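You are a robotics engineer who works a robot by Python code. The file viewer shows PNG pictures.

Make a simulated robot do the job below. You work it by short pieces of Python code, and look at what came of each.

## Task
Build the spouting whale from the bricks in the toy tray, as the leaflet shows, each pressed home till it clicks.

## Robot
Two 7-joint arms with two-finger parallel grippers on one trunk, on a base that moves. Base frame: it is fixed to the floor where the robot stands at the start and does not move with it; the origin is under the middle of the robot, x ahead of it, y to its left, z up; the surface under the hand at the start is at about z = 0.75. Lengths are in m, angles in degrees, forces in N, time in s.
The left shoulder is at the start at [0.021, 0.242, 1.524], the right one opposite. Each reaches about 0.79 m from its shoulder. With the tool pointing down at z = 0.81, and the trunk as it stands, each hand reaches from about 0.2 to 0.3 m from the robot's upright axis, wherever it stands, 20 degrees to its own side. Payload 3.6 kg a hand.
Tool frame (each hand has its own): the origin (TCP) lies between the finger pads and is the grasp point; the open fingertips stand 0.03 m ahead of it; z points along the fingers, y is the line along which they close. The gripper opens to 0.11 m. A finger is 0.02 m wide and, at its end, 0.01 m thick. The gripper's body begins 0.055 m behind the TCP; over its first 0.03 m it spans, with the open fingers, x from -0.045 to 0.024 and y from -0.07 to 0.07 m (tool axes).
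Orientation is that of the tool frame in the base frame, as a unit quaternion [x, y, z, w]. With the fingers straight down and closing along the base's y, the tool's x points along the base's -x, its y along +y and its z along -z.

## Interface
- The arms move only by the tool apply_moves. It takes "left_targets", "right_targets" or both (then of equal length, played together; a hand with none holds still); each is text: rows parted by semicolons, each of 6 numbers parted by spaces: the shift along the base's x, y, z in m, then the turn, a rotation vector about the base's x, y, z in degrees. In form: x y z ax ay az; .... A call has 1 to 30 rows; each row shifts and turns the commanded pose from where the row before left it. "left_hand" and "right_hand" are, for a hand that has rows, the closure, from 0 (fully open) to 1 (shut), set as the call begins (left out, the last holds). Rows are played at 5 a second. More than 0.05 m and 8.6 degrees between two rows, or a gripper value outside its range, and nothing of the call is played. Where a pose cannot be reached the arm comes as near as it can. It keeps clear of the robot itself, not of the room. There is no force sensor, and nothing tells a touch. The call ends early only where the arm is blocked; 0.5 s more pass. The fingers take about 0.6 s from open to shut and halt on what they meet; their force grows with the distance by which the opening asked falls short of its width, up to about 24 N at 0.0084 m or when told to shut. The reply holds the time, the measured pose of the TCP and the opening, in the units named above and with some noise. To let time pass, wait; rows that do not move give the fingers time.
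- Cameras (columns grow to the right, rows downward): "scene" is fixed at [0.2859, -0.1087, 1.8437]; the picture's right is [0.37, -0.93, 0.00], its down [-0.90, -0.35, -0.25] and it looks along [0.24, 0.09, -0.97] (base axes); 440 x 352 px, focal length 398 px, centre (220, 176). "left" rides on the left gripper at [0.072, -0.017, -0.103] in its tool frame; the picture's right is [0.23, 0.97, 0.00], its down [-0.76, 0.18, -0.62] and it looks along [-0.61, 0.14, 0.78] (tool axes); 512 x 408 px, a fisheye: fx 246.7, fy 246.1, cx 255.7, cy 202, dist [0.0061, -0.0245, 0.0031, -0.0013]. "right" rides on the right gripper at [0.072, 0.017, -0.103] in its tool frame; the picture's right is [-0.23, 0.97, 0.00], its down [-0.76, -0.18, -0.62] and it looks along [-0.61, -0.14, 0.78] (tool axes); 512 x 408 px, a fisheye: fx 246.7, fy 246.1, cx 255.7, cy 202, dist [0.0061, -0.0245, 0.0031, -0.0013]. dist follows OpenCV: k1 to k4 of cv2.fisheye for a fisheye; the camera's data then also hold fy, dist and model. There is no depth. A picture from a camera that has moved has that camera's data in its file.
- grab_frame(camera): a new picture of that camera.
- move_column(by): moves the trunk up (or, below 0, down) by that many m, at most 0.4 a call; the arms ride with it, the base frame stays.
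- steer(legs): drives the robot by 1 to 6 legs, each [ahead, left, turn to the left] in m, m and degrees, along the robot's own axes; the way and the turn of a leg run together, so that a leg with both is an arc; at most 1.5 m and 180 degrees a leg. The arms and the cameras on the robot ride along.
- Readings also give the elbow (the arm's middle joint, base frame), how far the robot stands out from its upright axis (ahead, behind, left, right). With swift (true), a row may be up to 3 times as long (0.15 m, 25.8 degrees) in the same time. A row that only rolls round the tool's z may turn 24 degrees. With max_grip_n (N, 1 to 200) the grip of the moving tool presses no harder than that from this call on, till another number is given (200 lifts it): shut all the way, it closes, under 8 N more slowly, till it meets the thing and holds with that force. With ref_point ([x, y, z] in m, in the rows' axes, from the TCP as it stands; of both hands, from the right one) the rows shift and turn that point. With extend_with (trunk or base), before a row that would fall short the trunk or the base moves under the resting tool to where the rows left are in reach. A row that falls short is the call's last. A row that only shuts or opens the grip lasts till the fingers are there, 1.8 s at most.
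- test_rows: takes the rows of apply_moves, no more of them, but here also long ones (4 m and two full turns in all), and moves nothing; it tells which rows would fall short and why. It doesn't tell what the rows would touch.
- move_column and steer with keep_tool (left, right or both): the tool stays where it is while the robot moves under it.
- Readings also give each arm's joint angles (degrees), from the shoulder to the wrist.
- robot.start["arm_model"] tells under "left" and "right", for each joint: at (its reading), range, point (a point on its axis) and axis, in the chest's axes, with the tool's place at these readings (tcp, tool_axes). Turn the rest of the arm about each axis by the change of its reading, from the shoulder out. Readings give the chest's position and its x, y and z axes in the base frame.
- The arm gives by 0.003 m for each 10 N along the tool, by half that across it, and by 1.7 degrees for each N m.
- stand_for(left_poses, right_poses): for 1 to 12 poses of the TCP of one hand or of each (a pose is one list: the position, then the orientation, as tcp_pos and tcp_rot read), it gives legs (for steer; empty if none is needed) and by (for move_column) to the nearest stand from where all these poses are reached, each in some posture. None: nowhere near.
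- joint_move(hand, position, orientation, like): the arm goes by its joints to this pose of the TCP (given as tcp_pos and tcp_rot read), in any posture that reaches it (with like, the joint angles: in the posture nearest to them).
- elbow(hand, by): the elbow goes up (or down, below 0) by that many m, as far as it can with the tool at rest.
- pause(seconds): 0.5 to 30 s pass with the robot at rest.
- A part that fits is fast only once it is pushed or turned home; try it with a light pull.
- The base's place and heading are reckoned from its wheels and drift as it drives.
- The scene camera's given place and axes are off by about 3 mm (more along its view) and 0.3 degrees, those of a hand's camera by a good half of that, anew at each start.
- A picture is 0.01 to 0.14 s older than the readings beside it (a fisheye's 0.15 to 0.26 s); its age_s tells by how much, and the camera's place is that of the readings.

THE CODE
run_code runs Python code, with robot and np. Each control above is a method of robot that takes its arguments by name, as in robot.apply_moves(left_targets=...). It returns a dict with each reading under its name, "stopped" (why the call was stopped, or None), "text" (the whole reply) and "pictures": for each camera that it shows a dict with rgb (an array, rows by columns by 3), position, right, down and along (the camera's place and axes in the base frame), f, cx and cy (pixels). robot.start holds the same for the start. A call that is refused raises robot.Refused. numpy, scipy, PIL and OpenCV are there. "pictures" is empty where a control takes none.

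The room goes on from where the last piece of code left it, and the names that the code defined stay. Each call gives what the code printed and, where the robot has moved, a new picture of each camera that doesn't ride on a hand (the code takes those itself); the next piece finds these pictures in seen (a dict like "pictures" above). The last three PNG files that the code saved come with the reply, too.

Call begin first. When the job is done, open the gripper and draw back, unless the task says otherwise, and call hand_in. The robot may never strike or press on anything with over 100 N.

Request:
begin()

```text
The code runs in /workdir/runs/start0.
time: 0.0
left_tcp_pos: [0.2785, 0.4899, 1.0305]
left_tcp_rot: [0.0, 1.0, -0.001, 0.0]
left_width: 0.1099
left_joint angles: [-8.7, 27.2, 18.6, 89.7, 63.4, -108.8, 18.3]
left_elbow: [0.0059, 0.3908, 1.2464]
right_tcp_pos: [0.3869, -0.1424, 1.0333]
right_tcp_rot: [0.0, 1.0, 0.001, 0.0]
right_width: 0.11
right_joint angles: [62.0, 27.0, -107.0, 84.8, -135.4, 70.7, -130.8]
right_elbow: [0.2724, -0.3575, 1.3773]
trunk travel left (down, up): [-0.637, 0.126]
robot x, y, heading: [-0.0025, 0.002, 0.1]
stands out: [0.446, 0.283, 0.558, 0.432]
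chest position: [0.0024, 0.0008, 1.5233]
chest axes: [[1.0, 0.0, -0.0041], [0.0, 1.0, -0.0001], [0.0041, 0.0001, 1.0]]
at 0 s; pictures: scene
```

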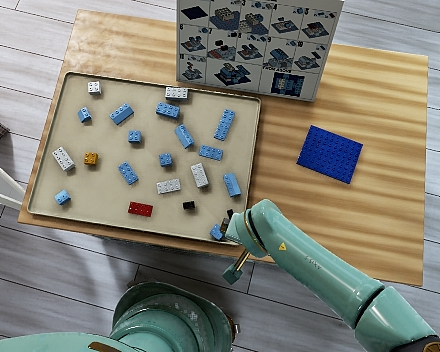

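```python
import numpy as np, cv2, json
from PIL import Image
print(robot.start.keys())
for k,v in robot.start.items():
    if k not in ('pictures','text'): print(k, v)
def save(p,name,scale=1):
    im=Image.fromarray(p['rgb'])
    if scale!=1: im=im.resize((int(im.width*scale),int(im.height*scale)),Image.LANCZOS)
    im.save(name)
for c in ['scene','left','right']:
    r=robot.grab_frame(camera=c)
    p=r['pictures'][c]
    print({k:v for k,v in p.items() if k!='rgb'})
    save(p,c+'.png',3 if c=='scene' else 2)
```

```text
dict_keys(['stopped', 'text', 'time', 'left_tcp_pos', 'left_tcp_rot', 'left_width', 'left_joint angles', 'left_elbow', 'right_tcp_pos', 'right_tcp_rot', 'right_width', 'right_joint angles', 'right_elbow', 'trunk travel left (down, up)', 'robot x, y, heading', 'stands out', 'chest position', 'chest axes', 'pictures', 'arm_model'])
stopped None
time 0.0
left_tcp_pos [0.2785, 0.4899, 1.0305]
left_tcp_rot [0.0, 1.0, -0.001, 0.0]
left_width 0.1099
left_joint angles [-8.7, 27.2, 18.6, 89.7, 63.4, -108.8, 18.3]
left_elbow [0.0059, 0.3908, 1.2464]
right_tcp_pos [0.3869, -0.1424, 1.0333]
right_tcp_rot [0.0, 1.0, 0.001, 0.0]
right_width 0.11
right_joint angles [62.0, 27.0, -107.0, 84.8, -135.4, 70.7, -130.8]
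right_elbow [0.2724, -0.3575, 1.3773]
trunk travel left (down, up) [-0.637, 0.126]
robot x, y, heading [-0.0025, 0.002, 0.1]
stands out [0.446, 0.283, 0.558, 0.432]
chest position [0.0024, 0.0008, 1.5233]
chest axes [[1.0, 0.0, -0.0041], [0.0, 1.0, -0.0001], [0.0041, 0.0001, 1.0]]
arm_model {'left': {'at': [-8.68, 27.16, 18.62, 89.66, 63.43, -108.85, 18.3], 'range': [[-66.0, 170.0], [-23.0, 147.0], [-147.0, 147.0], [2.0, 144.0], [-164.0, 164.0], [-164.0, 164.0], [-172.0, 172.0]], 'point': [[0.0196, 0.1735, 0.0003], [0.0196, 0.2416, 0.0003], [0.007, 0.2843, -0.082], [0.0057, 0.3923, -0.2741], [0.0899, 0.432, -0.3001], [0.2775, 0.4882, -0.3008], [0.2778, 0.4882, -0.3558]], 'axis': [[0.0, -1.0, -0.0001], [0.9886, 0.0, -0.1507], [0.134, -0.4566, 0.8795], [0.2505, -0.8431, -0.4759], [-0.958, -0.2868, 0.0038], [-0.274, -0.8223, 0.4988], [-0.0042, -0.0003, 1.0]], 'slides': [False, False, False, False, False, False, False], 'tcp': [0.2783, 0.4882, -0.4908], 'tool_axes': [[-1.0, -0.0001, -0.0042], [-0.0001, 1.0, 0.0003], [0.0042, 0.0003, -1.0]]}, 'right': {'at': [61.98, 27.02, -106.97, 84.79, -135.35, 70.65, -130.81], 'range': [[-66.0, 170.0], [-23.0, 147.0], [-147.0, 147.0], [2.0, 144.0], [-164.0, 164.0], [-164.0, 164.0], [-172.0, 172.0]], 'point': [[0.0196, -0.1738, 0.0002], [0.0196, -0.2419, 0.0002], [0.0932, -0.2844, -0.0389], [0.2721, -0.3587, -0.1438], [0.3235, -0.2998, -0.2006], [0.3856, -0.1416, -0.298], [0.3858, -0.1416, -0.353]], 'axis': [[0.0, -1.0, -0.0001], [-0.4696, 0.0001, -0.8829], [0.7866, -0.4542, -0.4184], [0.5662, 0.2599, 0.7823], [0.3169, 0.8074, -0.4976], [-0.6533, 0.566, -0.5027], [0.0037, -0.0003, -1.0]], 'slides': [False, False, False, False, False, False, False], 'tcp': [0.3863, -0.1417, -0.488], 'tool_axes': [[-1.0, 0.0003, -0.0037], [0.0003, 1.0, -0.0003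], [0.0037, -0.0003, -1.0]]}}
{'position': array([ 0.2859, -0.1087,  1.8437]), 'right': array([ 0.3664, -0.9304,  0.    ]), 'down': array([-0.9002, -0.3545, -0.253 ]), 'along': array([ 0.2354,  0.0927, -0.9675]), 'f': 398.5, 'cx': 220.0, 'cy': 176.0, 'age_s': 0.126}
{'position': array([0.2061, 0.4713, 1.1333]), 'right': array([-2.265e-01,  9.740e-01, -1.000e-04]), 'down': array([0.7624, 0.1773, 0.6223]), 'along': array([ 0.6062,  0.1409, -0.7827]), 'f': 246.7, 'cx': 255.7, 'cy': 202.0, 'fy': 246.1, 'dist': array([ 0.0061, -0.0245,  0.0031, -0.0013]), 'model': 'fisheye', 'age_s': 0.252}
{'position': array([ 0.3145, -0.1243,  1.1371]), 'right': array([ 2.273e-01,  9.738e-01, -4.000e-04]), 'down': array([ 0.7635, -0.178 ,  0.6209]), 'along': array([ 0.6045, -0.1415, -0.7839]), 'f': 246.7, 'cx': 255.7, 'cy': 202.0, 'fy': 246.1, 'dist': array([ 0.0061, -0.0245,  0.0031, -0.0013]), 'model': 'fisheye', 'age_s': 0.238}
at 0 s; pictures: scene.png, left.png, right.png
```

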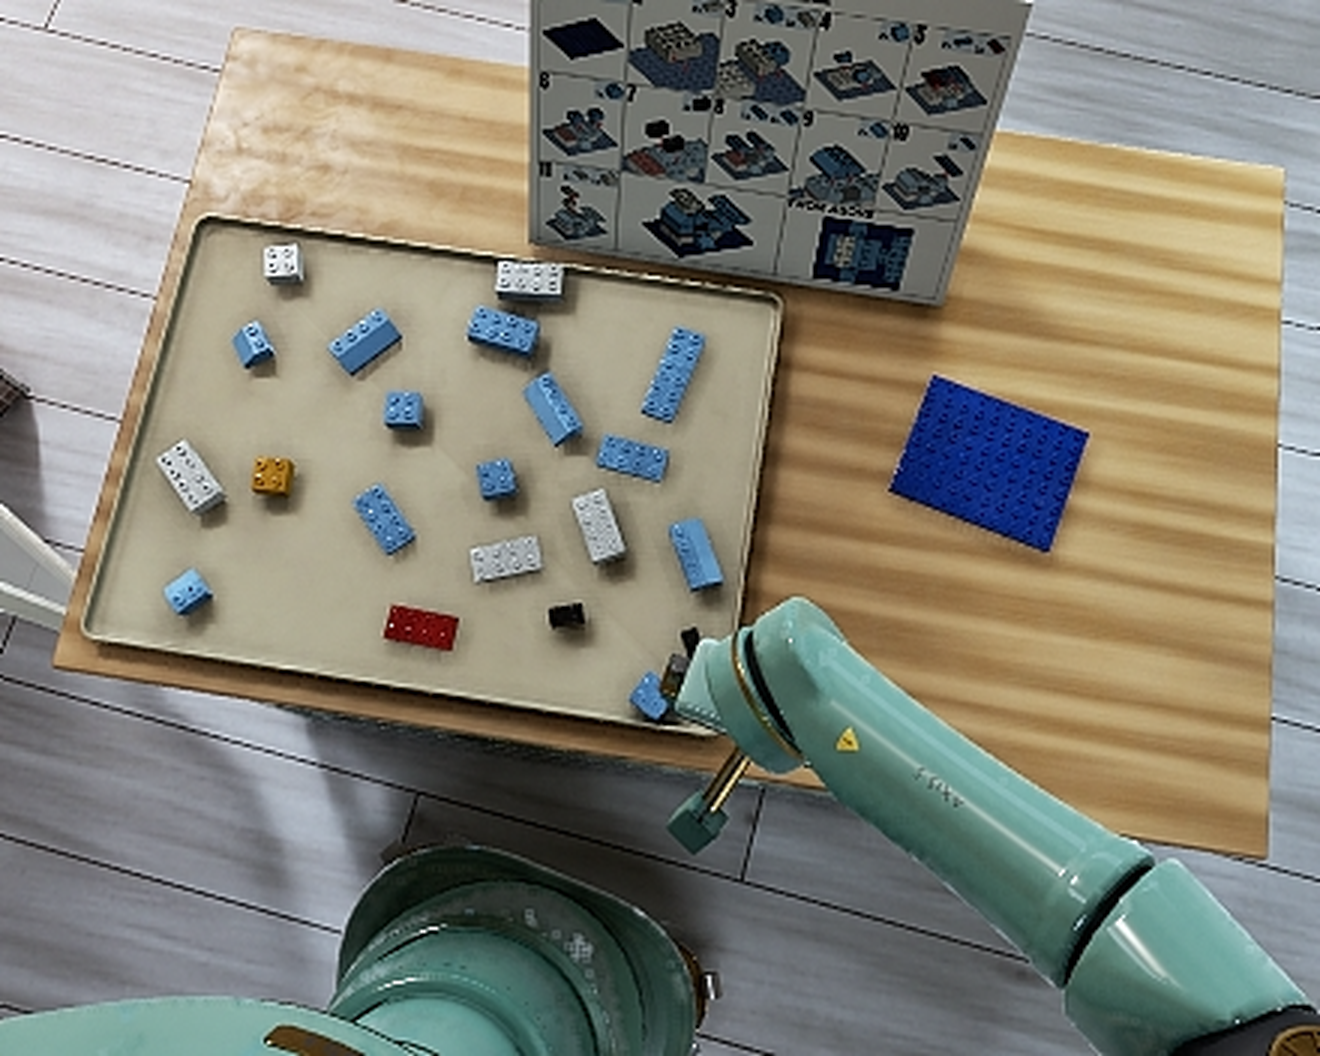

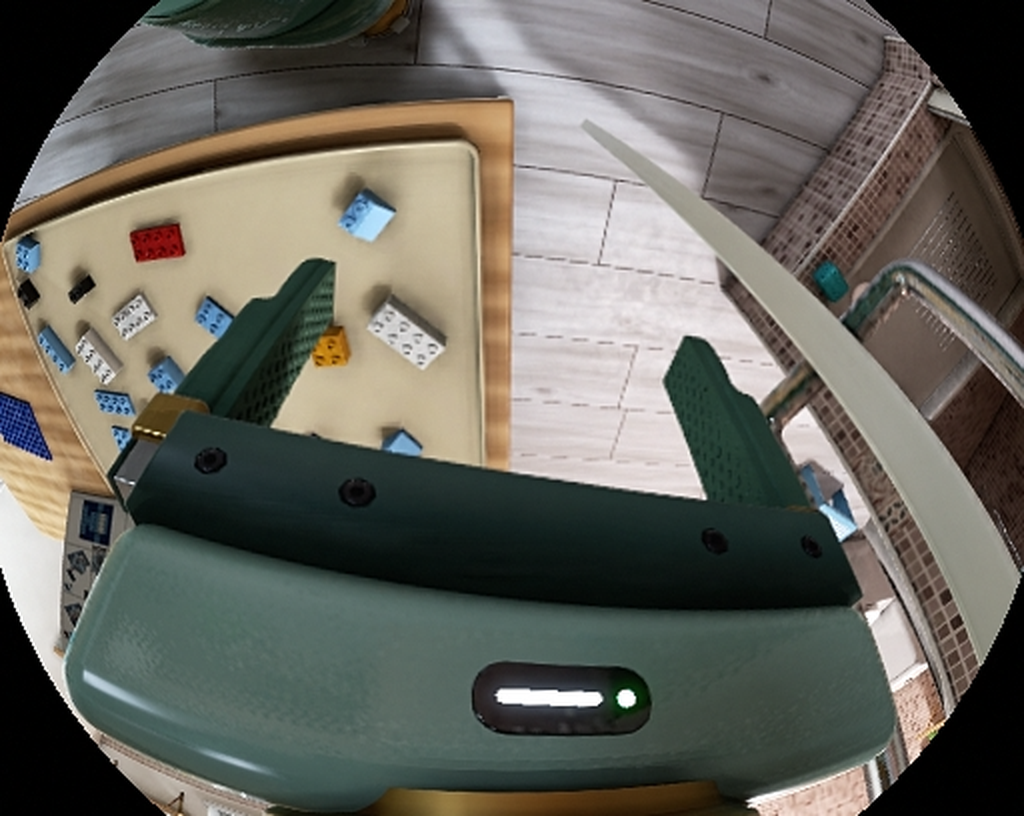

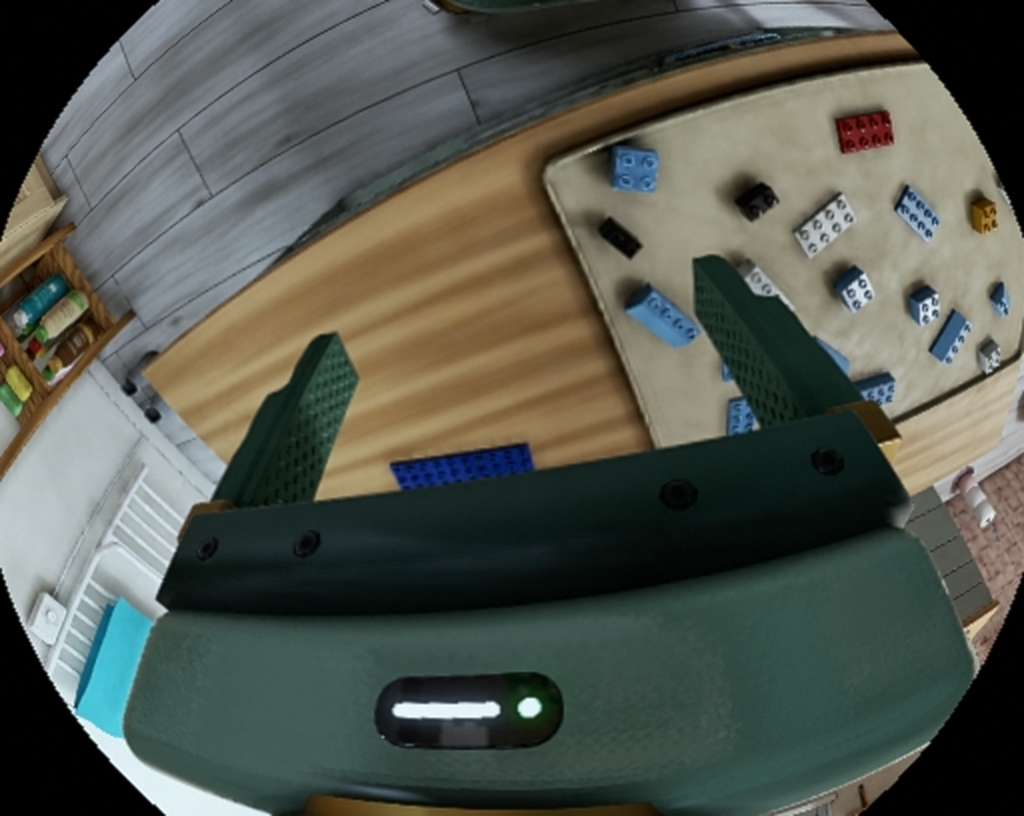

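```python
from scipy.spatial.transform import Rotation as Rot
def rays(p,uv):
    uv=np.atleast_2d(np.asarray(uv,float))
    if p.get('model')=='fisheye':
        x=(uv[:,0]-p['cx'])/p['f']; y=(uv[:,1]-p['cy'])/p['fy']
        td=np.hypot(x,y); th=td.copy(); k=p['dist']
        for i in range(10):
            t2=th*th
            f=th*(1+k[0]*t2+k[1]*t2**2+k[2]*t2**3+k[3]*t2**4)-td
            df=1+3*k[0]*t2+5*k[1]*t2**2+7*k[2]*t2**3+9*k[3]*t2**4
            th-=f/df
        s=np.sin(th)/np.maximum(td,1e-12)
        d=np.stack([x*s,y*s,np.cos(th)],1)
    else:
        d=np.stack([(uv[:,0]-p['cx'])/p['f'],(uv[:,1]-p['cy'])/p['f'],np.ones(len(uv))],1)
    R=np.stack([p['right'],p['down'],p['along']])
    d=d@R
    return d/np.linalg.norm(d,axis=1)[:,None]
def p2w(p,uv,z):
    d=rays(p,uv); o=np.asarray(p['position'])
    t=(z-o[2])/d[:,2]
    return o+d*t[:,None]
def w2p(p,X):
    X=np.asarray(X,float); sh=X.shape[:-1]; X=X.reshape(-1,3)
    R=np.stack([p['right'],p['down'],p['along']])
    c=(X-np.asarray(p['position']))@R.T
    if p.get('model')=='fisheye':
        r=np.hypot(c[:,0],c[:,1]); th=np.arctan2(r,c[:,2]); k=p['dist']; t2=th*th
        td=th*(1+k[0]*t2+k[1]*t2**2+k[2]*t2**3+k[3]*t2**4)
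        s=td/np.maximum(r,1e-12)
        uv=np.stack([p['cx']+p['f']*c[:,0]*s,p['cy']+p['fy']*c[:,1]*s],1)
    else:
        uv=np.stack([p['cx']+p['f']*c[:,0]/c[:,2],p['cy']+p['f']*c[:,1]/c[:,2]],1)
    return uv.reshape(sh+(2,))
S0=robot.grab_frame(camera='scene')['pictures']['scene']
np.set_printoptions(precision=4,suppress=True,linewidth=150)
pts={'table':[(233,30),(1285,170),(1265,855),(53,665)],'tray':[(200,215),(783,293),(730,735),(80,640)],'leaf':[(528,243),(943,305)],'plate':[(935,375),(1088,433),(1050,551),(889,490)]}
for k,v in pts.items(): print(k,p2w(S0,np.array(v)/3,0.75))
```

```text
table [[ 0.8942  0.6178  0.75  ]
 [ 1.1402 -0.4614  0.75  ]
 [ 0.4701 -0.6099  0.75  ]
 [ 0.2269  0.4669  0.75  ]]
tray [[ 0.6865  0.5509  0.75  ]
 [ 0.8222 -0.0293  0.75  ]
 [ 0.3951 -0.1337  0.75  ]
 [ 0.2564  0.455   0.75  ]]
leaf [[ 0.7796  0.2288  0.75  ]
 [ 0.8683 -0.1817  0.75  ]]
plate [[ 0.7945 -0.1975  0.75  ]
 [ 0.7917 -0.3537  0.75  ]
 [ 0.6656 -0.3535  0.75  ]
 [ 0.6669 -0.1933  0.75  ]]
at 0 s; pictures: none, as the robot has not moved
```

```python
def qdown(yaw):  # tool down, yaw about z (deg) from the default
    return (Rot.from_euler('z',yaw,degrees=True)*Rot.from_quat([0,1,0,0])).as_quat()
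def pose(p,q): return [float(x) for x in list(p)+list(q)]
for poses in ([pose([0.73,-0.27,0.78],qdown(0)),pose([0.73,-0.27,0.9],qdown(0)),pose([0.73,-0.27,0.78],qdown(90))],
              [pose([0.73,-0.27,0.78],qdown(0)),pose([0.73,-0.27,0.9],qdown(0)),pose([0.45,-0.05,0.78],qdown(0)),pose([0.75,0.2,0.78],qdown(0))],
              [pose([0.73,-0.27,0.78],qdown(0)),pose([0.73,-0.27,0.9],qdown(0)),pose([0.45,-0.05,0.78],qdown(0)),pose([0.75,0.2,0.78],qdown(0)),pose([0.68,0.45,0.78],qdown(0)),pose([0.33,0.38,0.78],qdown(0))]):
    r=robot.stand_for(right_poses=poses); print(r['text'])
```

```text
legs: [[0.15, -0.075, 0.0]]
by: -0.5
legs: [[0.075, 0.0, 0.0], [0.0, 0.0, 60.0]]
by: -0.3
legs: [[0.075, 0.0, 0.0], [0.0, 0.0, 90.0]]
by: -0.4
at 0 s; pictures: scene
```

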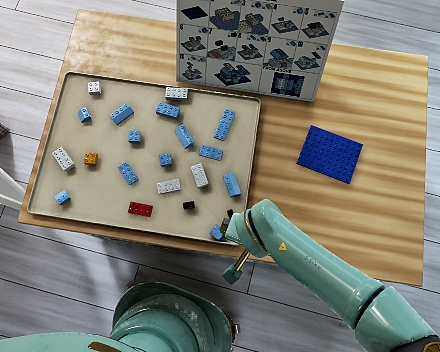

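```python
r=robot.move_column(by=-0.15,keep_tool='both'); print(r['text'])
```

```text
time: 2.8
left_tcp_pos: [0.2782, 0.4878, 1.0317]
left_tcp_rot: [0.0, 1.0, -0.001, 0.0]
left_width: 0.1099
left_joint angles: [-13.0, 41.8, 25.0, 113.2, 100.5, -139.5, 51.9]
left_elbow: [0.0008, 0.4595, 1.1498]
right_tcp_pos: [0.3853, -0.1408, 1.0344]
right_tcp_rot: [0.0, 1.0, 0.001, 0.0]
right_width: 0.11
right_joint angles: [80.8, 35.8, -104.2, 108.9, -131.4, 87.7, -129.1]
right_elbow: [0.2945, -0.4024, 1.3117]
trunk travel left (down, up): [-0.487, 0.276]
robot x, y, heading: [-0.0025, 0.002, 0.1]
stands out: [0.446, 0.283, 0.559, 0.468]
chest position: [0.0113, -0.0001, 1.373]
chest axes: [[0.9995, 0.0, -0.0328], [0.0, 1.0, -0.0001], [0.0328, 0.0001, 0.9995]]
at 3 s; pictures: scene
```

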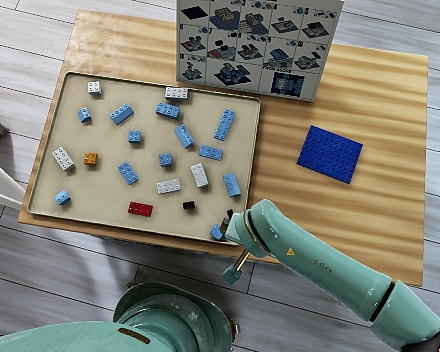

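```python
ST={}
def upd(r):
    for k,v in r.items():
        if k not in('pictures','text'): ST[k]=v
    return r
upd(r)
def cur(h): return np.array(ST[h+'_tcp_pos'],float),Rot.from_quat(ST[h+'_tcp_rot'])
CMD={}
def sync(h): CMD[h]=cur(h)
sync('left');sync('right')
def rowstr(rows): return '; '.join(' '.join('%.5f'%x for x in r) for r in rows)
def mkrows(h,pos=None,rot=None,step=0.04,astep=7.5,n=None):
    p0,r0=CMD[h]
    pos=p0 if pos is None else np.asarray(pos,float); rot=r0 if rot is None else rot
    d=pos-p0; rv=np.degrees((rot*r0.inv()).as_rotvec())
    m=max(1,int(np.ceil(np.linalg.norm(d)/step)),int(np.ceil(np.linalg.norm(rv)/astep)))
    if n: m=max(m,n)
    return [list(d/m)+list(rv/m)]*m,pos,rot
def go(h,pos=None,rot=None,step=0.04,astep=7.5,n=None,hand=None,verbose=True,**kw):
    rows,pos,rot=mkrows(h,pos,rot,step,astep,n)
    for i in range(0,len(rows),30):
        a={h+'_targets':rowstr(rows[i:i+30])}
        if hand is not None: a[h+'_hand']=hand
        r=upd(robot.apply_moves(**a,**kw))
        if r['stopped']: break
    CMD[h]=(pos,rot)
    p,q=cur(h)
    e=p-pos; ea=np.degrees((q*rot.inv()).as_rotvec())
    if r['stopped']:
        print('STOPPED',r['stopped']); sync(h)
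    if verbose: print(h,'at',p,'err mm',np.round(e*1000,1),'deg',np.round(ea,2),'w',ST[h+'_width'],'t',ST['time'])
    return r
def test(h,pos=None,rot=None):
    rows,_,_=mkrows(h,pos,rot,step=10,astep=1000)
    return robot.test_rows(**{h+'_targets':rowstr(rows)})['text']
def Rdown(yaw): return Rot.from_quat(qdown(yaw))
def grab(c):
    r=upd(robot.grab_frame(camera=c)); return r['pictures'][c]
print(p2w(S0,[(175,282),(115,310),(235,330)],0.25),p2w(S0,[(175,282)],0.1),p2w(S0,[(175,282)],0.35))
R=Rot.from_euler('y',35,degrees=True)*Rdown(0)
print(test('right',[0.30,-0.25,1.0],R))
print(robot.test_rows.__doc__)
```

```text
[[ 0.2159  0.0507  0.25  ]
 [ 0.0378  0.2223  0.25  ]
 [ 0.1383 -0.2274  0.25  ]] [[0.2094 0.0657 0.1   ]] [[0.2203 0.0407 0.35  ]]
every row is in reach
None
at 3 s; pictures: scene
```

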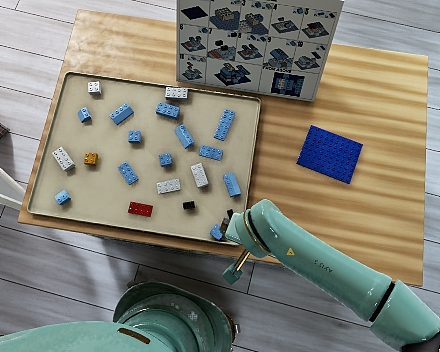

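```python
R=Rot.from_euler('z',70,degrees=True)*Rot.from_euler('y',-20,degrees=True)*Rdown(0)
print(test('right',[0.27,-0.33,0.95],R))
r=go('right',[0.27,-0.33,0.95],R)
print(r['text'])
p=grab('right'); 
Image.fromarray(p['rgb'][::-1,::-1]).resize((1024,816),Image.LANCZOS).save('a.png')
```

```text
right hand would fall short: row 1 (row 1: joint 3, 7 at its end (1 is at the shoulder); short by 0.043 m and 13.0 degrees; another posture of the arm reaches the last pose; with extend_with the robot looks for a place from which the rows are in reach)
right at [ 0.291  -0.2941  0.9647] err mm [21.  35.9 14.7] deg [ -2.11   2.97 -12.68] w 0.11 t 5.0
time: 5.0
left_tcp_pos: [0.2791, 0.4877, 1.0309]
left_tcp_rot: [0.0, 1.0, -0.001, 0.0]
left_width: 0.1099
left_joint angles: [-12.7, 41.2, 24.9, 112.8, 99.8, -139.5, 51.4]
left_elbow: [0.0001, 0.458, 1.1482]
right_tcp_pos: [0.291, -0.2941, 0.9647]
right_tcp_rot: [-0.472, 0.869, 0.083, 0.121]
right_width: 0.11
right_joint angles: [94.1, 66.2, -145.2, 122.0, -137.2, 34.8, -173.6]
right_elbow: [0.1706, -0.5207, 1.3573]
right hand out of reach, approached as far as the arm can: row 9 (row 9: joint 3, 7 at its end (1 is at the shoulder); short by 0.019 m and 6.0 degrees)
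right joints allow a turn about the tool's z of: [360.0, 0.0]
trunk travel left (down, up): [-0.487, 0.276]
robot x, y, heading: [-0.0025, 0.002, 0.1]
stands out: [0.356, 0.283, 0.558, 0.597]
chest position: [0.0121, -0.0007, 1.3751]
chest axes: [[0.9995, -0.0001, -0.032], [0.0001, 1.0, -0.0002], [0.032, 0.0002, 0.9995]]
at 5 s; pictures: scene, a.png
```

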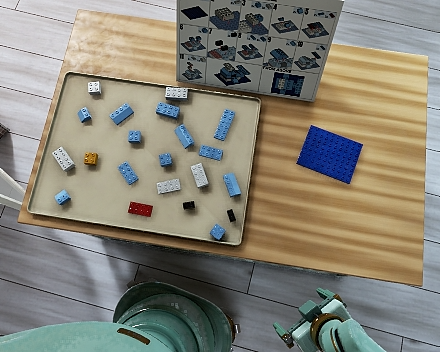

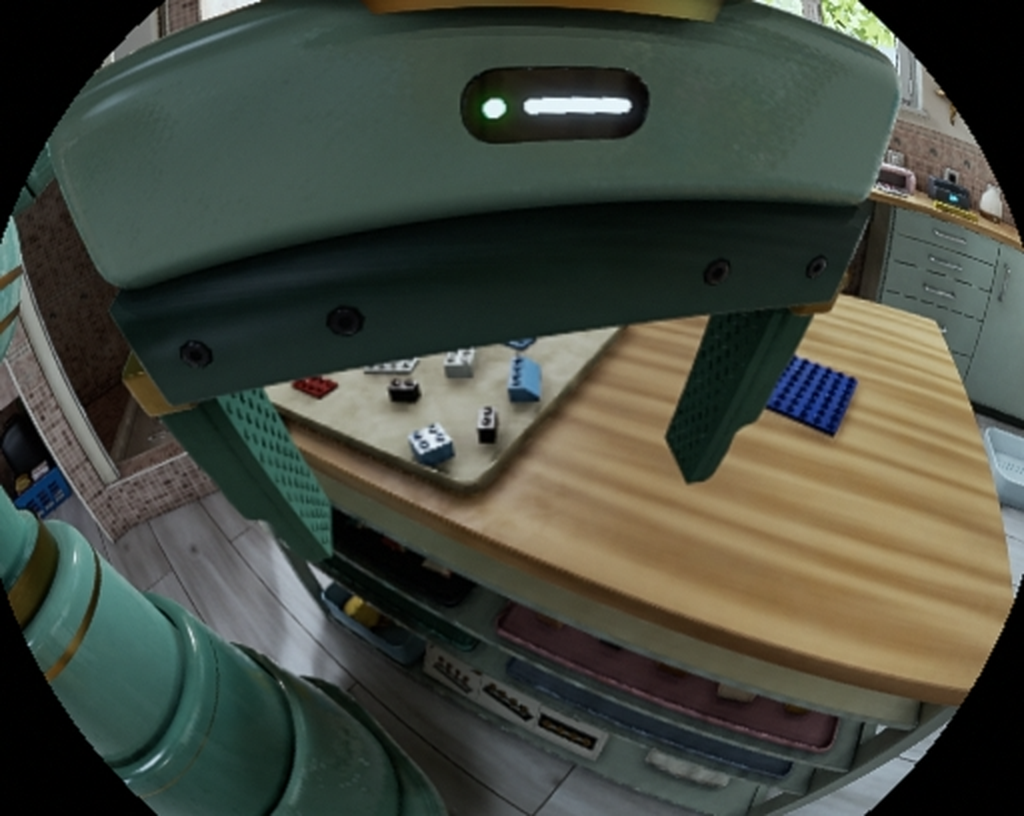

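```python
AM=robot.start['arm_model']
def _rot(a,t):
    K=np.array([[0,-a[2],a[1]],[a[2],0,-a[0]],[-a[1],a[0],0]]); return np.eye(3)+np.sin(t)*K+(1-np.cos(t))*K@K
def chest(): return np.array(ST['chest position']),np.array(ST['chest axes']).T
def fk(h,q,ch=None,full=False):
    m=AM[h]; R=np.eye(3); t=np.zeros(3); P=[];A=[]
    for i in range(7):
        a=np.array(m['axis'][i]); a/=np.linalg.norm(a); pt=np.array(m['point'][i])
        P.append(R@pt+t); A.append(R@a)
        Ri=_rot(a,np.radians(q[i]-m['at'][i])); ti=pt-Ri@pt
        t=R@ti+t; R=R@Ri
    p=R@np.array(m['tcp'])+t; Rt=R@np.array(m['tool_axes']).T
    cp,cR=chest() if ch is None else ch
    if full: return cR@p+cp,cR@Rt,np.array(P)@cR.T+cp,np.array(A)@cR.T
    return cR@p+cp,cR@Rt
for h in('left','right'):
    p,Rm,P,A=fk(h,ST[h+'_joint angles'],full=True); print(p,cur(h)[0],Rot.from_matrix(Rm).as_quat(),cur(h)[1].as_quat()); print(P)
print(np.linalg.norm(np.diff(P,axis=0),axis=1))
def ik(h,pos,rot,q0,ch=None,it=80,margin=6):
    lim=np.array(AM[h]['range'],float); lo=lim[:,0]+margin; hi=lim[:,1]-margin
    q=np.clip(np.array(q0,float),lo,hi); Rt=rot.as_matrix()
    for k in range(it):
        p,Rm,P,A=fk(h,q,ch,True)
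        e=np.r_[pos-p,0.2*Rot.from_matrix(Rt@Rm.T).as_rotvec()]
        if np.linalg.norm(e)<2e-4: break
        J=np.vstack([np.cross(A,p-P).T,0.2*A.T])
        dq=J.T@np.linalg.solve(J@J.T+1e-4*np.eye(6),e)
        act=((q<=lo+1e-6)&(dq<0))|((q>=hi-1e-6)&(dq>0))
        if act.any():
            J[:,act]=0; dq=J.T@np.linalg.solve(J@J.T+1e-4*np.eye(6),e)
        dq=np.degrees(dq); s=np.abs(dq).max()
        if s>20: dq*=20/s
        q=np.clip(q+dq,lo,hi)
    return q,np.linalg.norm(e),P
def iks(h,pos,rot,ch=None,n=30,seed=0):
    rng=np.random.default_rng(seed); lim=np.array(AM[h]['range'],float); out=[]
    for i in range(n):
        q,e,P=ik(h,np.asarray(pos,float),rot,rng.uniform(lim[:,0],lim[:,1]),ch)
        if e<5e-4: out.append((np.min(np.minimum(q-lim[:,0],lim[:,1]-q)),q,P[3]))
    out.sort(key=lambda x:-x[0]); return out
for m,q,el in iks('right',[0.42,-0.25,1.03],Rdown(0))[:15]: print(round(m),np.round(q),el)
```

```text
[0.2788 0.4874 1.0317] [0.2791 0.4877 1.0309] [-0.0003  1.     -0.      0.0001] [ 0.     1.    -0.001  0.   ]
[[0.0317 0.1728 1.3747]
 [0.0317 0.2409 1.3747]
 [0.014  0.3025 1.3066]
 [0.0005 0.4556 1.1486]
 [0.0934 0.4803 1.159 ]
 [0.2787 0.4875 1.2217]
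 [0.2788 0.4875 1.1667]]
[ 0.2914 -0.2958  0.9648] [ 0.291  -0.2941  0.9647] [-0.4733  0.8688  0.0814  0.1211] [-0.4721  0.8692  0.083   0.121 ]
[[ 0.0317 -0.1745  1.3747]
 [ 0.0317 -0.2426  1.3747]
 [ 0.0694 -0.3282  1.3763]
 [ 0.1736 -0.5213  1.3564]
 [ 0.2157 -0.4777  1.2811]
 [ 0.266  -0.3445  1.1467]
 [ 0.2733 -0.3304  1.094 ]]
[0.0681 0.0936 0.2203 0.0966 0.1959 0.055 ]
18 [  27.   28.  -26.  103.   97. -146.   91.] [ 0.1764 -0.38    1.1332]
14 [  60.   49.  -77.  103. -143.  101. -158.] [ 0.2263 -0.4609  1.2624]
7 [ 106.   38. -140.  103.  107.  -55.   74.] [ 0.288  -0.418   1.4153]
6 [  50.   47.  -64.  103. -153.  110. -166.] [ 0.214  -0.4531  1.2312]
at 5 s; pictures: none, as the robot has not moved
```

```python
def jm(h,pos,rot,like=None,verbose=True):
    kw={}
    if like is not None: kw['like']=[float(x) for x in like]
    r=upd(robot.joint_move(hand=h,position=[float(x) for x in pos],orientation=[float(x) for x in rot.as_quat()],**kw))
    CMD[h]=(np.asarray(pos,float),rot)
    if r['stopped']: print('STOPPED',r['stopped']); sync(h)
    if verbose: print(h,cur(h)[0],ST[h+'_joint angles'],ST['time'])
    return r
def go(h,pos=None,rot=None,step=0.04,astep=7.5,n=None,hand=None,verbose=True,check=True,**kw):
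    rows,pos,rot=mkrows(h,pos,rot,step,astep,n)
    if check and len(rows)>1 and 'extend_with' not in kw:
        t=test(h,pos,rot)
        if 'every row is in reach' not in t: raise RuntimeError('reach: '+t)
    bad=False
    for i in range(0,len(rows),30):
        a={h+'_targets':rowstr(rows[i:i+30])}
        if hand is not None: a[h+'_hand']=hand
        r=upd(robot.apply_moves(**a,**kw))
        if r['stopped'] or 'out of reach' in r['text']: bad=True; break
    CMD[h]=(pos,rot)
    p,q=cur(h)
    e=p-pos; ea=np.degrees((q*rot.inv()).as_rotvec())
    if bad:
        print('STOPPED',r['stopped'],[l for l in r['text'].split('\n') if 'reach' in l or 'block' in l]); sync(h)
    if verbose: print(h,'at',p,'err mm',np.round(e*1000,1),'deg',np.round(ea,2),'w',ST[h+'_width'],'t',ST['time'])
    r['bad']=bad
    return r
sync('right')
L1=grab('left')
r=jm('right',[0.42,-0.28,1.03],Rdown(0),[27,28,-26,103,97,-146,91])
r=go('left',[0.38,0.33,1.03],Rdown(0))
L2=grab('left')
Image.fromarray(np.hstack([L1['rgb'][::-1,::-1],L2['rgb'][::-1,::-1]])).resize((1536,612),Image.LANCZOS).save('a.png')
print(r['text'])
```

```text
right [ 0.4199 -0.2798  1.0294] [27.6, 34.2, -26.4, 103.1, 97.5, -140.5, 85.4] 10.6
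left at [0.3805 0.3281 1.0299] err mm [ 0.5 -1.9 -0.1] deg [0.11 0.23 0.11] w 0.1099 t 12.0
time: 12.0
left_tcp_pos: [0.3805, 0.3281, 1.0299]
left_tcp_rot: [-0.001, 1.0, 0.001, -0.002]
left_width: 0.1099
left_joint angles: [17.2, 39.9, -16.7, 110.1, 99.3, -140.7, 81.4]
left_elbow: [0.1251, 0.4361, 1.1463]
right_tcp_pos: [0.4204, -0.2798, 1.0293]
right_tcp_rot: [0.0, 1.0, -0.001, 0.0]
right_width: 0.11
right_joint angles: [27.6, 34.1, -26.5, 103.0, 97.3, -140.4, 85.2]
right_elbow: [0.1701, -0.4059, 1.1453]
left joints allow a turn about the tool's z of: [260.0, -90.0]
trunk travel left (down, up): [-0.487, 0.276]
robot x, y, heading: [-0.0025, 0.002, 0.1]
stands out: [0.469, 0.283, 0.512, 0.483]
chest position: [0.0119, 0.0001, 1.373]
chest axes: [[0.9995, 0.0001, -0.0324], [-0.0001, 1.0, 0.0001], [0.0324, -0.0001, 0.9995]]
at 12 s; pictures: scene, a.png
```

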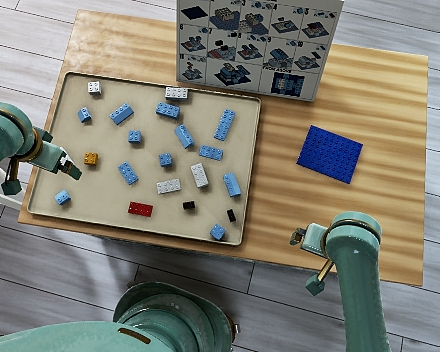

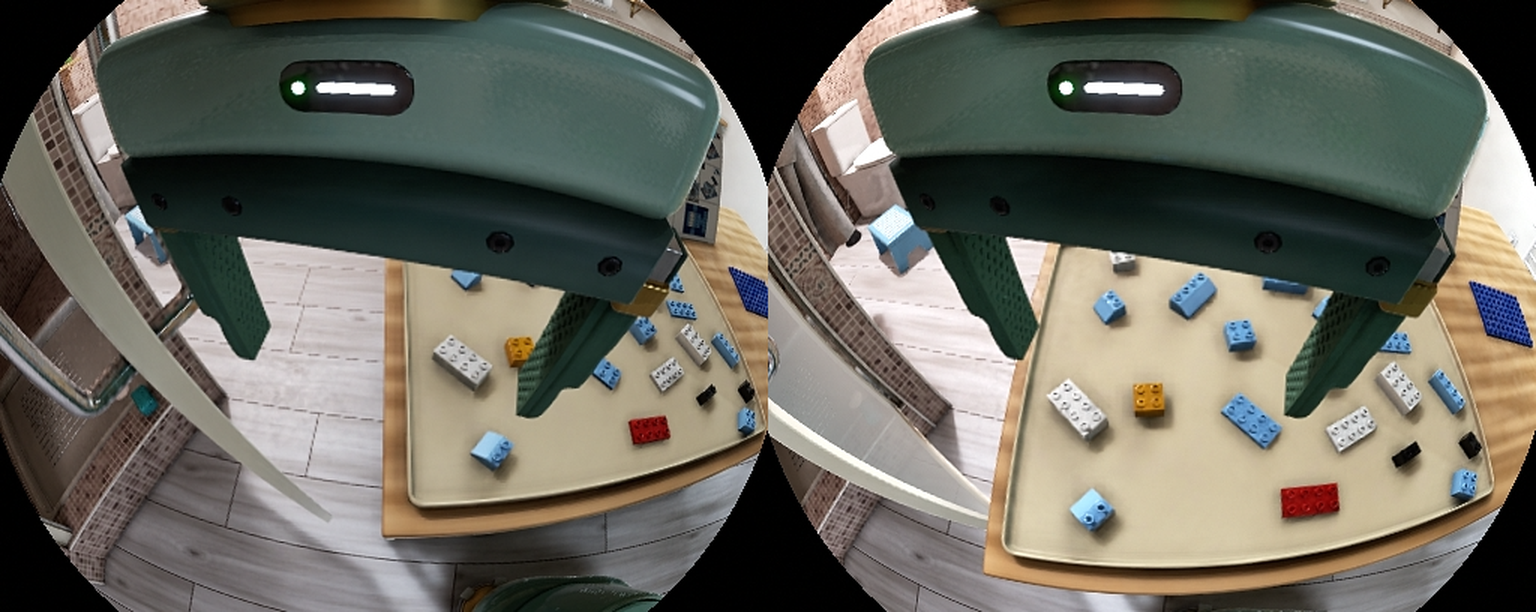

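```python
print(p2w(L1,[(291,60)],0.05), p2w(L1,[(291,60)],0.15))
print(rays(L1,[(511-60/1.5,407-250/1.5),(511-150/1.5,407-380/1.5)]),L1['position'])
print(rays(L2,[(511-(800-768)/1.5,407-445/1.5),(511-(900-768)/1.5,407-495/1.5)]),L2['position'])
r=go('right',[0.48,-0.30,1.0]); 
r=go('left',[0.45,0.25,1.0])
r=upd(robot.move_column(by=-0.15,keep_tool='both')); print(r['text'])
```

```text
[[0.2707 0.639  0.05  ]] [[0.2648 0.6235 0.15  ]]
[[ 0.3103  0.8611 -0.4028]
 [ 0.2079  0.6501 -0.7308]] [0.2065 0.4713 1.1341]
[[-0.1159  0.7995 -0.5893]
 [-0.0838  0.6034 -0.793 ]] [0.3093 0.3102 1.1325]
right at [ 0.479  -0.3006  0.9995] err mm [-1.  -0.6 -0.5] deg [0.   0.11 0.  ] w 0.11 t 12.9
left at [0.451  0.2523 0.9985] err mm [ 1.   2.3 -1.5] deg [ 0.    0.   -0.11] w 0.1099 t 14.1
time: 17.0
left_tcp_pos: [0.4512, 0.2524, 0.9985]
left_tcp_rot: [0.001, 1.0, 0.0, 0.001]
left_width: 0.1099
left_joint angles: [56.2, 42.9, -42.7, 110.2, 130.0, -151.4, 113.2]
left_elbow: [0.2594, 0.4408, 1.0823]
right_tcp_pos: [0.4786, -0.3018, 0.9996]
right_tcp_rot: [0.0, 1.0, 0.0, 0.0]
right_width: 0.11
right_joint angles: [55.2, 44.5, -37.4, 102.1, 127.0, -151.0, 101.3]
right_elbow: [0.2541, -0.4477, 1.0858]
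trunk travel left (down, up): [-0.337, 0.426]
robot x, y, heading: [-0.0025, 0.002, 0.1]
stands out: [0.531, 0.283, 0.518, 0.527]
chest position: [0.0429, -0.0007, 1.2253]
chest axes: [[0.9933, 0.0, -0.1156], [0.0, 1.0, 0.0], [0.1156, 0.0, 0.9933]]
at 17 s; pictures: scene
```

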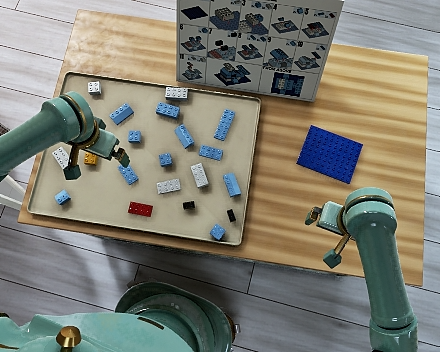

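```python
r=upd(robot.steer(legs=[[0.02,-0.1,0],[0,0,12.6],[0.05,0,0]])); print(r['text'])
sync('left');sync('right')
```

```text
time: 19.9
left_tcp_pos: [0.4546, 0.2557, 0.9995]
left_tcp_rot: [-0.11, 0.994, 0.0, 0.001]
left_width: 0.1099
left_joint angles: [56.1, 42.9, -42.7, 110.2, 130.0, -151.4, 113.2]
left_elbow: [0.2235, 0.3972, 1.0816]
right_tcp_pos: [0.6013, -0.2779, 1.0017]
right_tcp_rot: [-0.111, 0.994, 0.0, 0.0]
right_width: 0.11
right_joint angles: [55.2, 44.5, -37.4, 102.1, 126.9, -151.0, 101.3]
right_elbow: [0.4155, -0.4678, 1.0846]
trunk travel left (down, up): [-0.339, 0.424]
robot x, y, heading: [0.0728, -0.0887, 12.6]
stands out: [0.53, 0.305, 0.518, 0.527]
chest position: [0.11, -0.0803, 1.2251]
chest axes: [[0.9692, 0.2181, -0.1145], [-0.2196, 0.9756, 0.0001], [0.1117, 0.0251, 0.9934]]
at 20 s; pictures: scene
```

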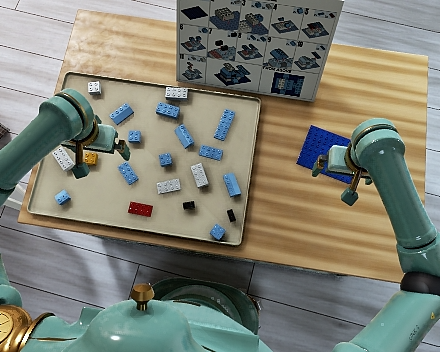

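```python
r=go('right',[0.62,-0.28,0.92],Rdown(12.6)); 
r=go('left',[0.5,0.25,0.92],Rdown(12.6))
r=upd(robot.move_column(by=-0.12,keep_tool='both')); print(r['text'])
```

```text
right at [ 0.6209 -0.2805  0.9178] err mm [ 0.9 -0.5 -2.2] deg [0.   0.   0.14] w 0.11 t 21.1
left at [0.5003 0.2477 0.9216] err mm [ 0.3 -2.3  1.6] deg [0.   0.   0.03] w 0.1099 t 22.3
time: 24.7
left_tcp_pos: [0.4991, 0.2482, 0.922]
left_tcp_rot: [-0.11, 0.994, 0.001, 0.0]
left_width: 0.1099
left_joint angles: [77.4, 45.3, -54.5, 110.2, 135.2, -144.4, 114.3]
left_elbow: [0.2823, 0.4168, 1.0134]
right_tcp_pos: [0.6219, -0.2796, 0.9192]
right_tcp_rot: [-0.111, 0.994, 0.0, 0.0]
right_width: 0.11
right_joint angles: [70.6, 53.0, -45.3, 108.1, 134.8, -146.0, 103.5]
right_elbow: [0.4545, -0.4925, 1.0069]
trunk travel left (down, up): [-0.219, 0.544]
robot x, y, heading: [0.0727, -0.0887, 12.6]
stands out: [0.551, 0.305, 0.523, 0.557]
chest position: [0.1509, -0.0711, 1.1068]
chest axes: [[0.9495, 0.2137, -0.23], [-0.2196, 0.9756, 0.0001], [0.2244, 0.0504, 0.9732]]
at 25 s; pictures: scene
```

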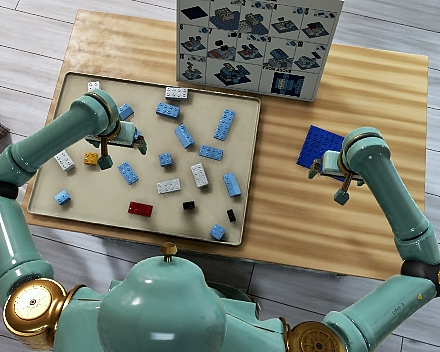

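```python
H0=12.7
RT=Rot.from_euler('z',H0,degrees=True)
def T(u,v,z): return RT.apply([u,v,z])
def Ti(p): return RT.inv().apply(p)
def Rview(pitch=0,yaw=0):
    # tool z along +u, x up ; pitch down
    R0=Rot.from_matrix(np.array([[0,0,1],[0,-1,0],[1,0,0]]).astype(float))
    return RT*Rot.from_euler('z',yaw,degrees=True)*Rot.from_euler('y',pitch,degrees=True)*R0
print(Rview().as_matrix())
print(Ti([0.7796,0.2288,0.75]),Ti([0.8683,-0.1817,0.75]))
for m,q,el in iks('right',T(0.62,-0.18,0.95),Rview(5),n=40)[:15]: print(round(m),np.round(q),Ti(el))
```

```text
[[-0.      0.2198  0.9755]
 [ 0.     -0.9755  0.2198]
 [ 1.      0.     -0.    ]]
[0.8108 0.0518 0.75  ] [ 0.8071 -0.3681  0.75  ]
24 [ 107.   21. -122.  120.  136.  120.   78.] [ 0.4514 -0.4318  1.108 ]
24 [ 67.  28. -79. 120. 121. 105.  47.] [ 0.3871 -0.4646  0.9358]
24 [ 78.  29. -90. 120. 123. 111.  54.] [ 0.4103 -0.4686  0.9787]
24 [  84.   28.  -96.  120.   20. -114.  -48.] [ 0.4207 -0.4672  1.0018]
24 [  30.    5.  -39.  120.  -18.  -73. -118.] [ 0.2619 -0.3554  0.8098]
24 [  41.   16.  -51.  120.  -11.  -86. -100.] [ 0.3076 -0.4092  0.8392]
6 [  17.  -17.  -23.  120.  -23.  -52. -152.] [ 0.1955 -0.2424  0.8097]
6 [ 17. -17. -23. 120. 130.  52.   0.] [ 0.1955 -0.2424  0.8097]
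at 25 s; pictures: none, as the robot has not moved
```

```python
r=go('right',T(0.55,-0.35,0.98))
r=jm('right',T(0.60,-0.18,0.97),Rview(5),[84,28,-96,120,20,-114,-48])
p=grab('right'); save(p,'a.png',2); LV=[p]
```

```text
right at [ 0.614  -0.2199  0.9802] err mm [0.5 0.6 0.2] deg [0.   0.   0.03] w 0.11 t 25.8
right [ 0.6245 -0.0451  0.9707] [91.4, 27.9, -102.2, 125.3, 30.0, -122.9, -38.3] 29.4
at 29 s; pictures: scene, a.png
```

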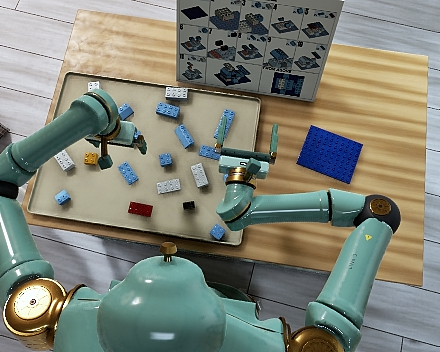

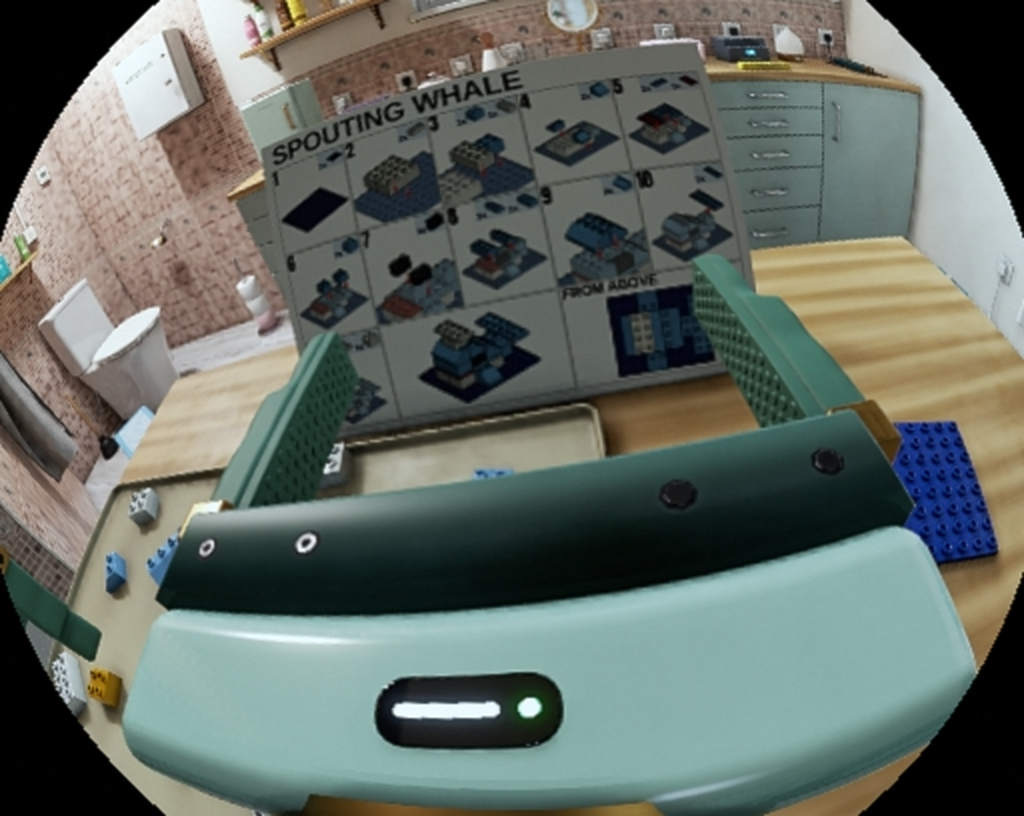

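```python
def hitv(p,uv,v):
    d=Ti(rays(p,uv)); o=Ti(p['position']); t=(v-o[1])/d[:,1]; return o+d*t[:,None]
print(hitv(p,[(262/2,147/2)],0.052),hitv(p,[(697/2,43/2)],-0.368))
print(hitv(S0,[(528/3,243/3),(528/3,0)],0.052),hitv(S0,[(943/3,305/3),(1032/3,0)],-0.368))
print(Ti(p2w(p,[(350/2,440/2),(720/2,375/2)],0.75)))
```

```text
[[0.969  0.052  1.0197]] [[ 0.9597 -0.368   1.0169]]
[[0.8114 0.052  0.749 ]
 [0.9343 0.052  0.9567]] [[ 0.8067 -0.368   0.7507]
 [ 0.9594 -0.368   1.0063]]
[[ 0.8192  0.0287  0.75  ]
 [ 0.8158 -0.3234  0.75  ]]
at 29 s; pictures: none, as the robot has not moved
```

```python
LF=dict(u0=0.810,z0=0.75,tilt=np.radians(29.8),v0=0.052,Hh=0.309)
def leafaxes():
    up=np.array([np.sin(LF['tilt']),0,np.cos(LF['tilt'])]); n=np.array([-up[2],0,up[0]])
    o=np.array([LF['u0'],LF['v0'],LF['z0']])+up*LF['Hh']
    return RT.apply(o),RT.apply([0,-1,0]),RT.apply(-up),RT.apply(n)
def leafpt(a,b,h=0):
    o,ea,eb,n=leafaxes(); return o+np.multiply.outer(a,ea)+np.multiply.outer(b,eb)+h*n
def rect(p,a0,a1,b0,b1,s=6000,interp=cv2.INTER_LANCZOS4):
    A,B=np.meshgrid(a0+np.arange(int(round((a1-a0)*s)))/s,b0+np.arange(int(round((b1-b0)*s)))/s)
    uv=w2p(p,leafpt(A,B)).astype(np.float32)
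    return cv2.remap(p['rgb'],uv[...,0],uv[...,1],interp)
def enh(im,g=0.7,hi=None):
    im=im.astype(float); hi=np.percentile(im,97) if hi is None else hi
    return (np.clip(im/hi,0,1)**g*245).astype(np.uint8)
CAMOFF={'right':np.array([0.072,0.017,-0.103]),'left':np.array([0.072,-0.017,-0.103])}
def viewpose(h,a,b,gap=0.03,pitch=30,yaw=0,off=0.035):
    R=Rview(pitch,yaw); o,ea,eb,n=leafaxes()
    # camera above the point (a,b-off)
    tips=np.array([[x,y,0.03] for x in(-0.012,0.012) for y in(-0.067,0.067)])
    d=((R.apply(CAMOFF[h])-R.apply(tips))@n).max()+gap
    cam=leafpt(a,b-off,d)
    return cam-R.apply(CAMOFF[h]),R
Image.fromarray(enh(rect(p,-0.02,0.44,-0.02,0.33,3000))).save('b.png')
pos,R=viewpose('right',0.29,0.10,gap=0.05)
print(Ti(pos)); r=go('right',pos,R); print(ST['right_joint angles'])
p=grab('right'); LV.append(p); save(p,'a.png',2)
Image.fromarray(enh(rect(p,0.16,0.43,0.0,0.22,5000))).save('c.png')
```

```text
[ 0.8258 -0.221   0.9387]
right at [ 0.8538 -0.0344  0.9393] err mm [-0.4 -0.4  0.6] deg [ 0.09 -0.14 -0.19] w 0.11 t 31.1
[105.2, 17.8, -107.7, 68.4, 49.8, -55.4, -82.1]
at 31 s; pictures: scene, b.png, a.png, c.png
```

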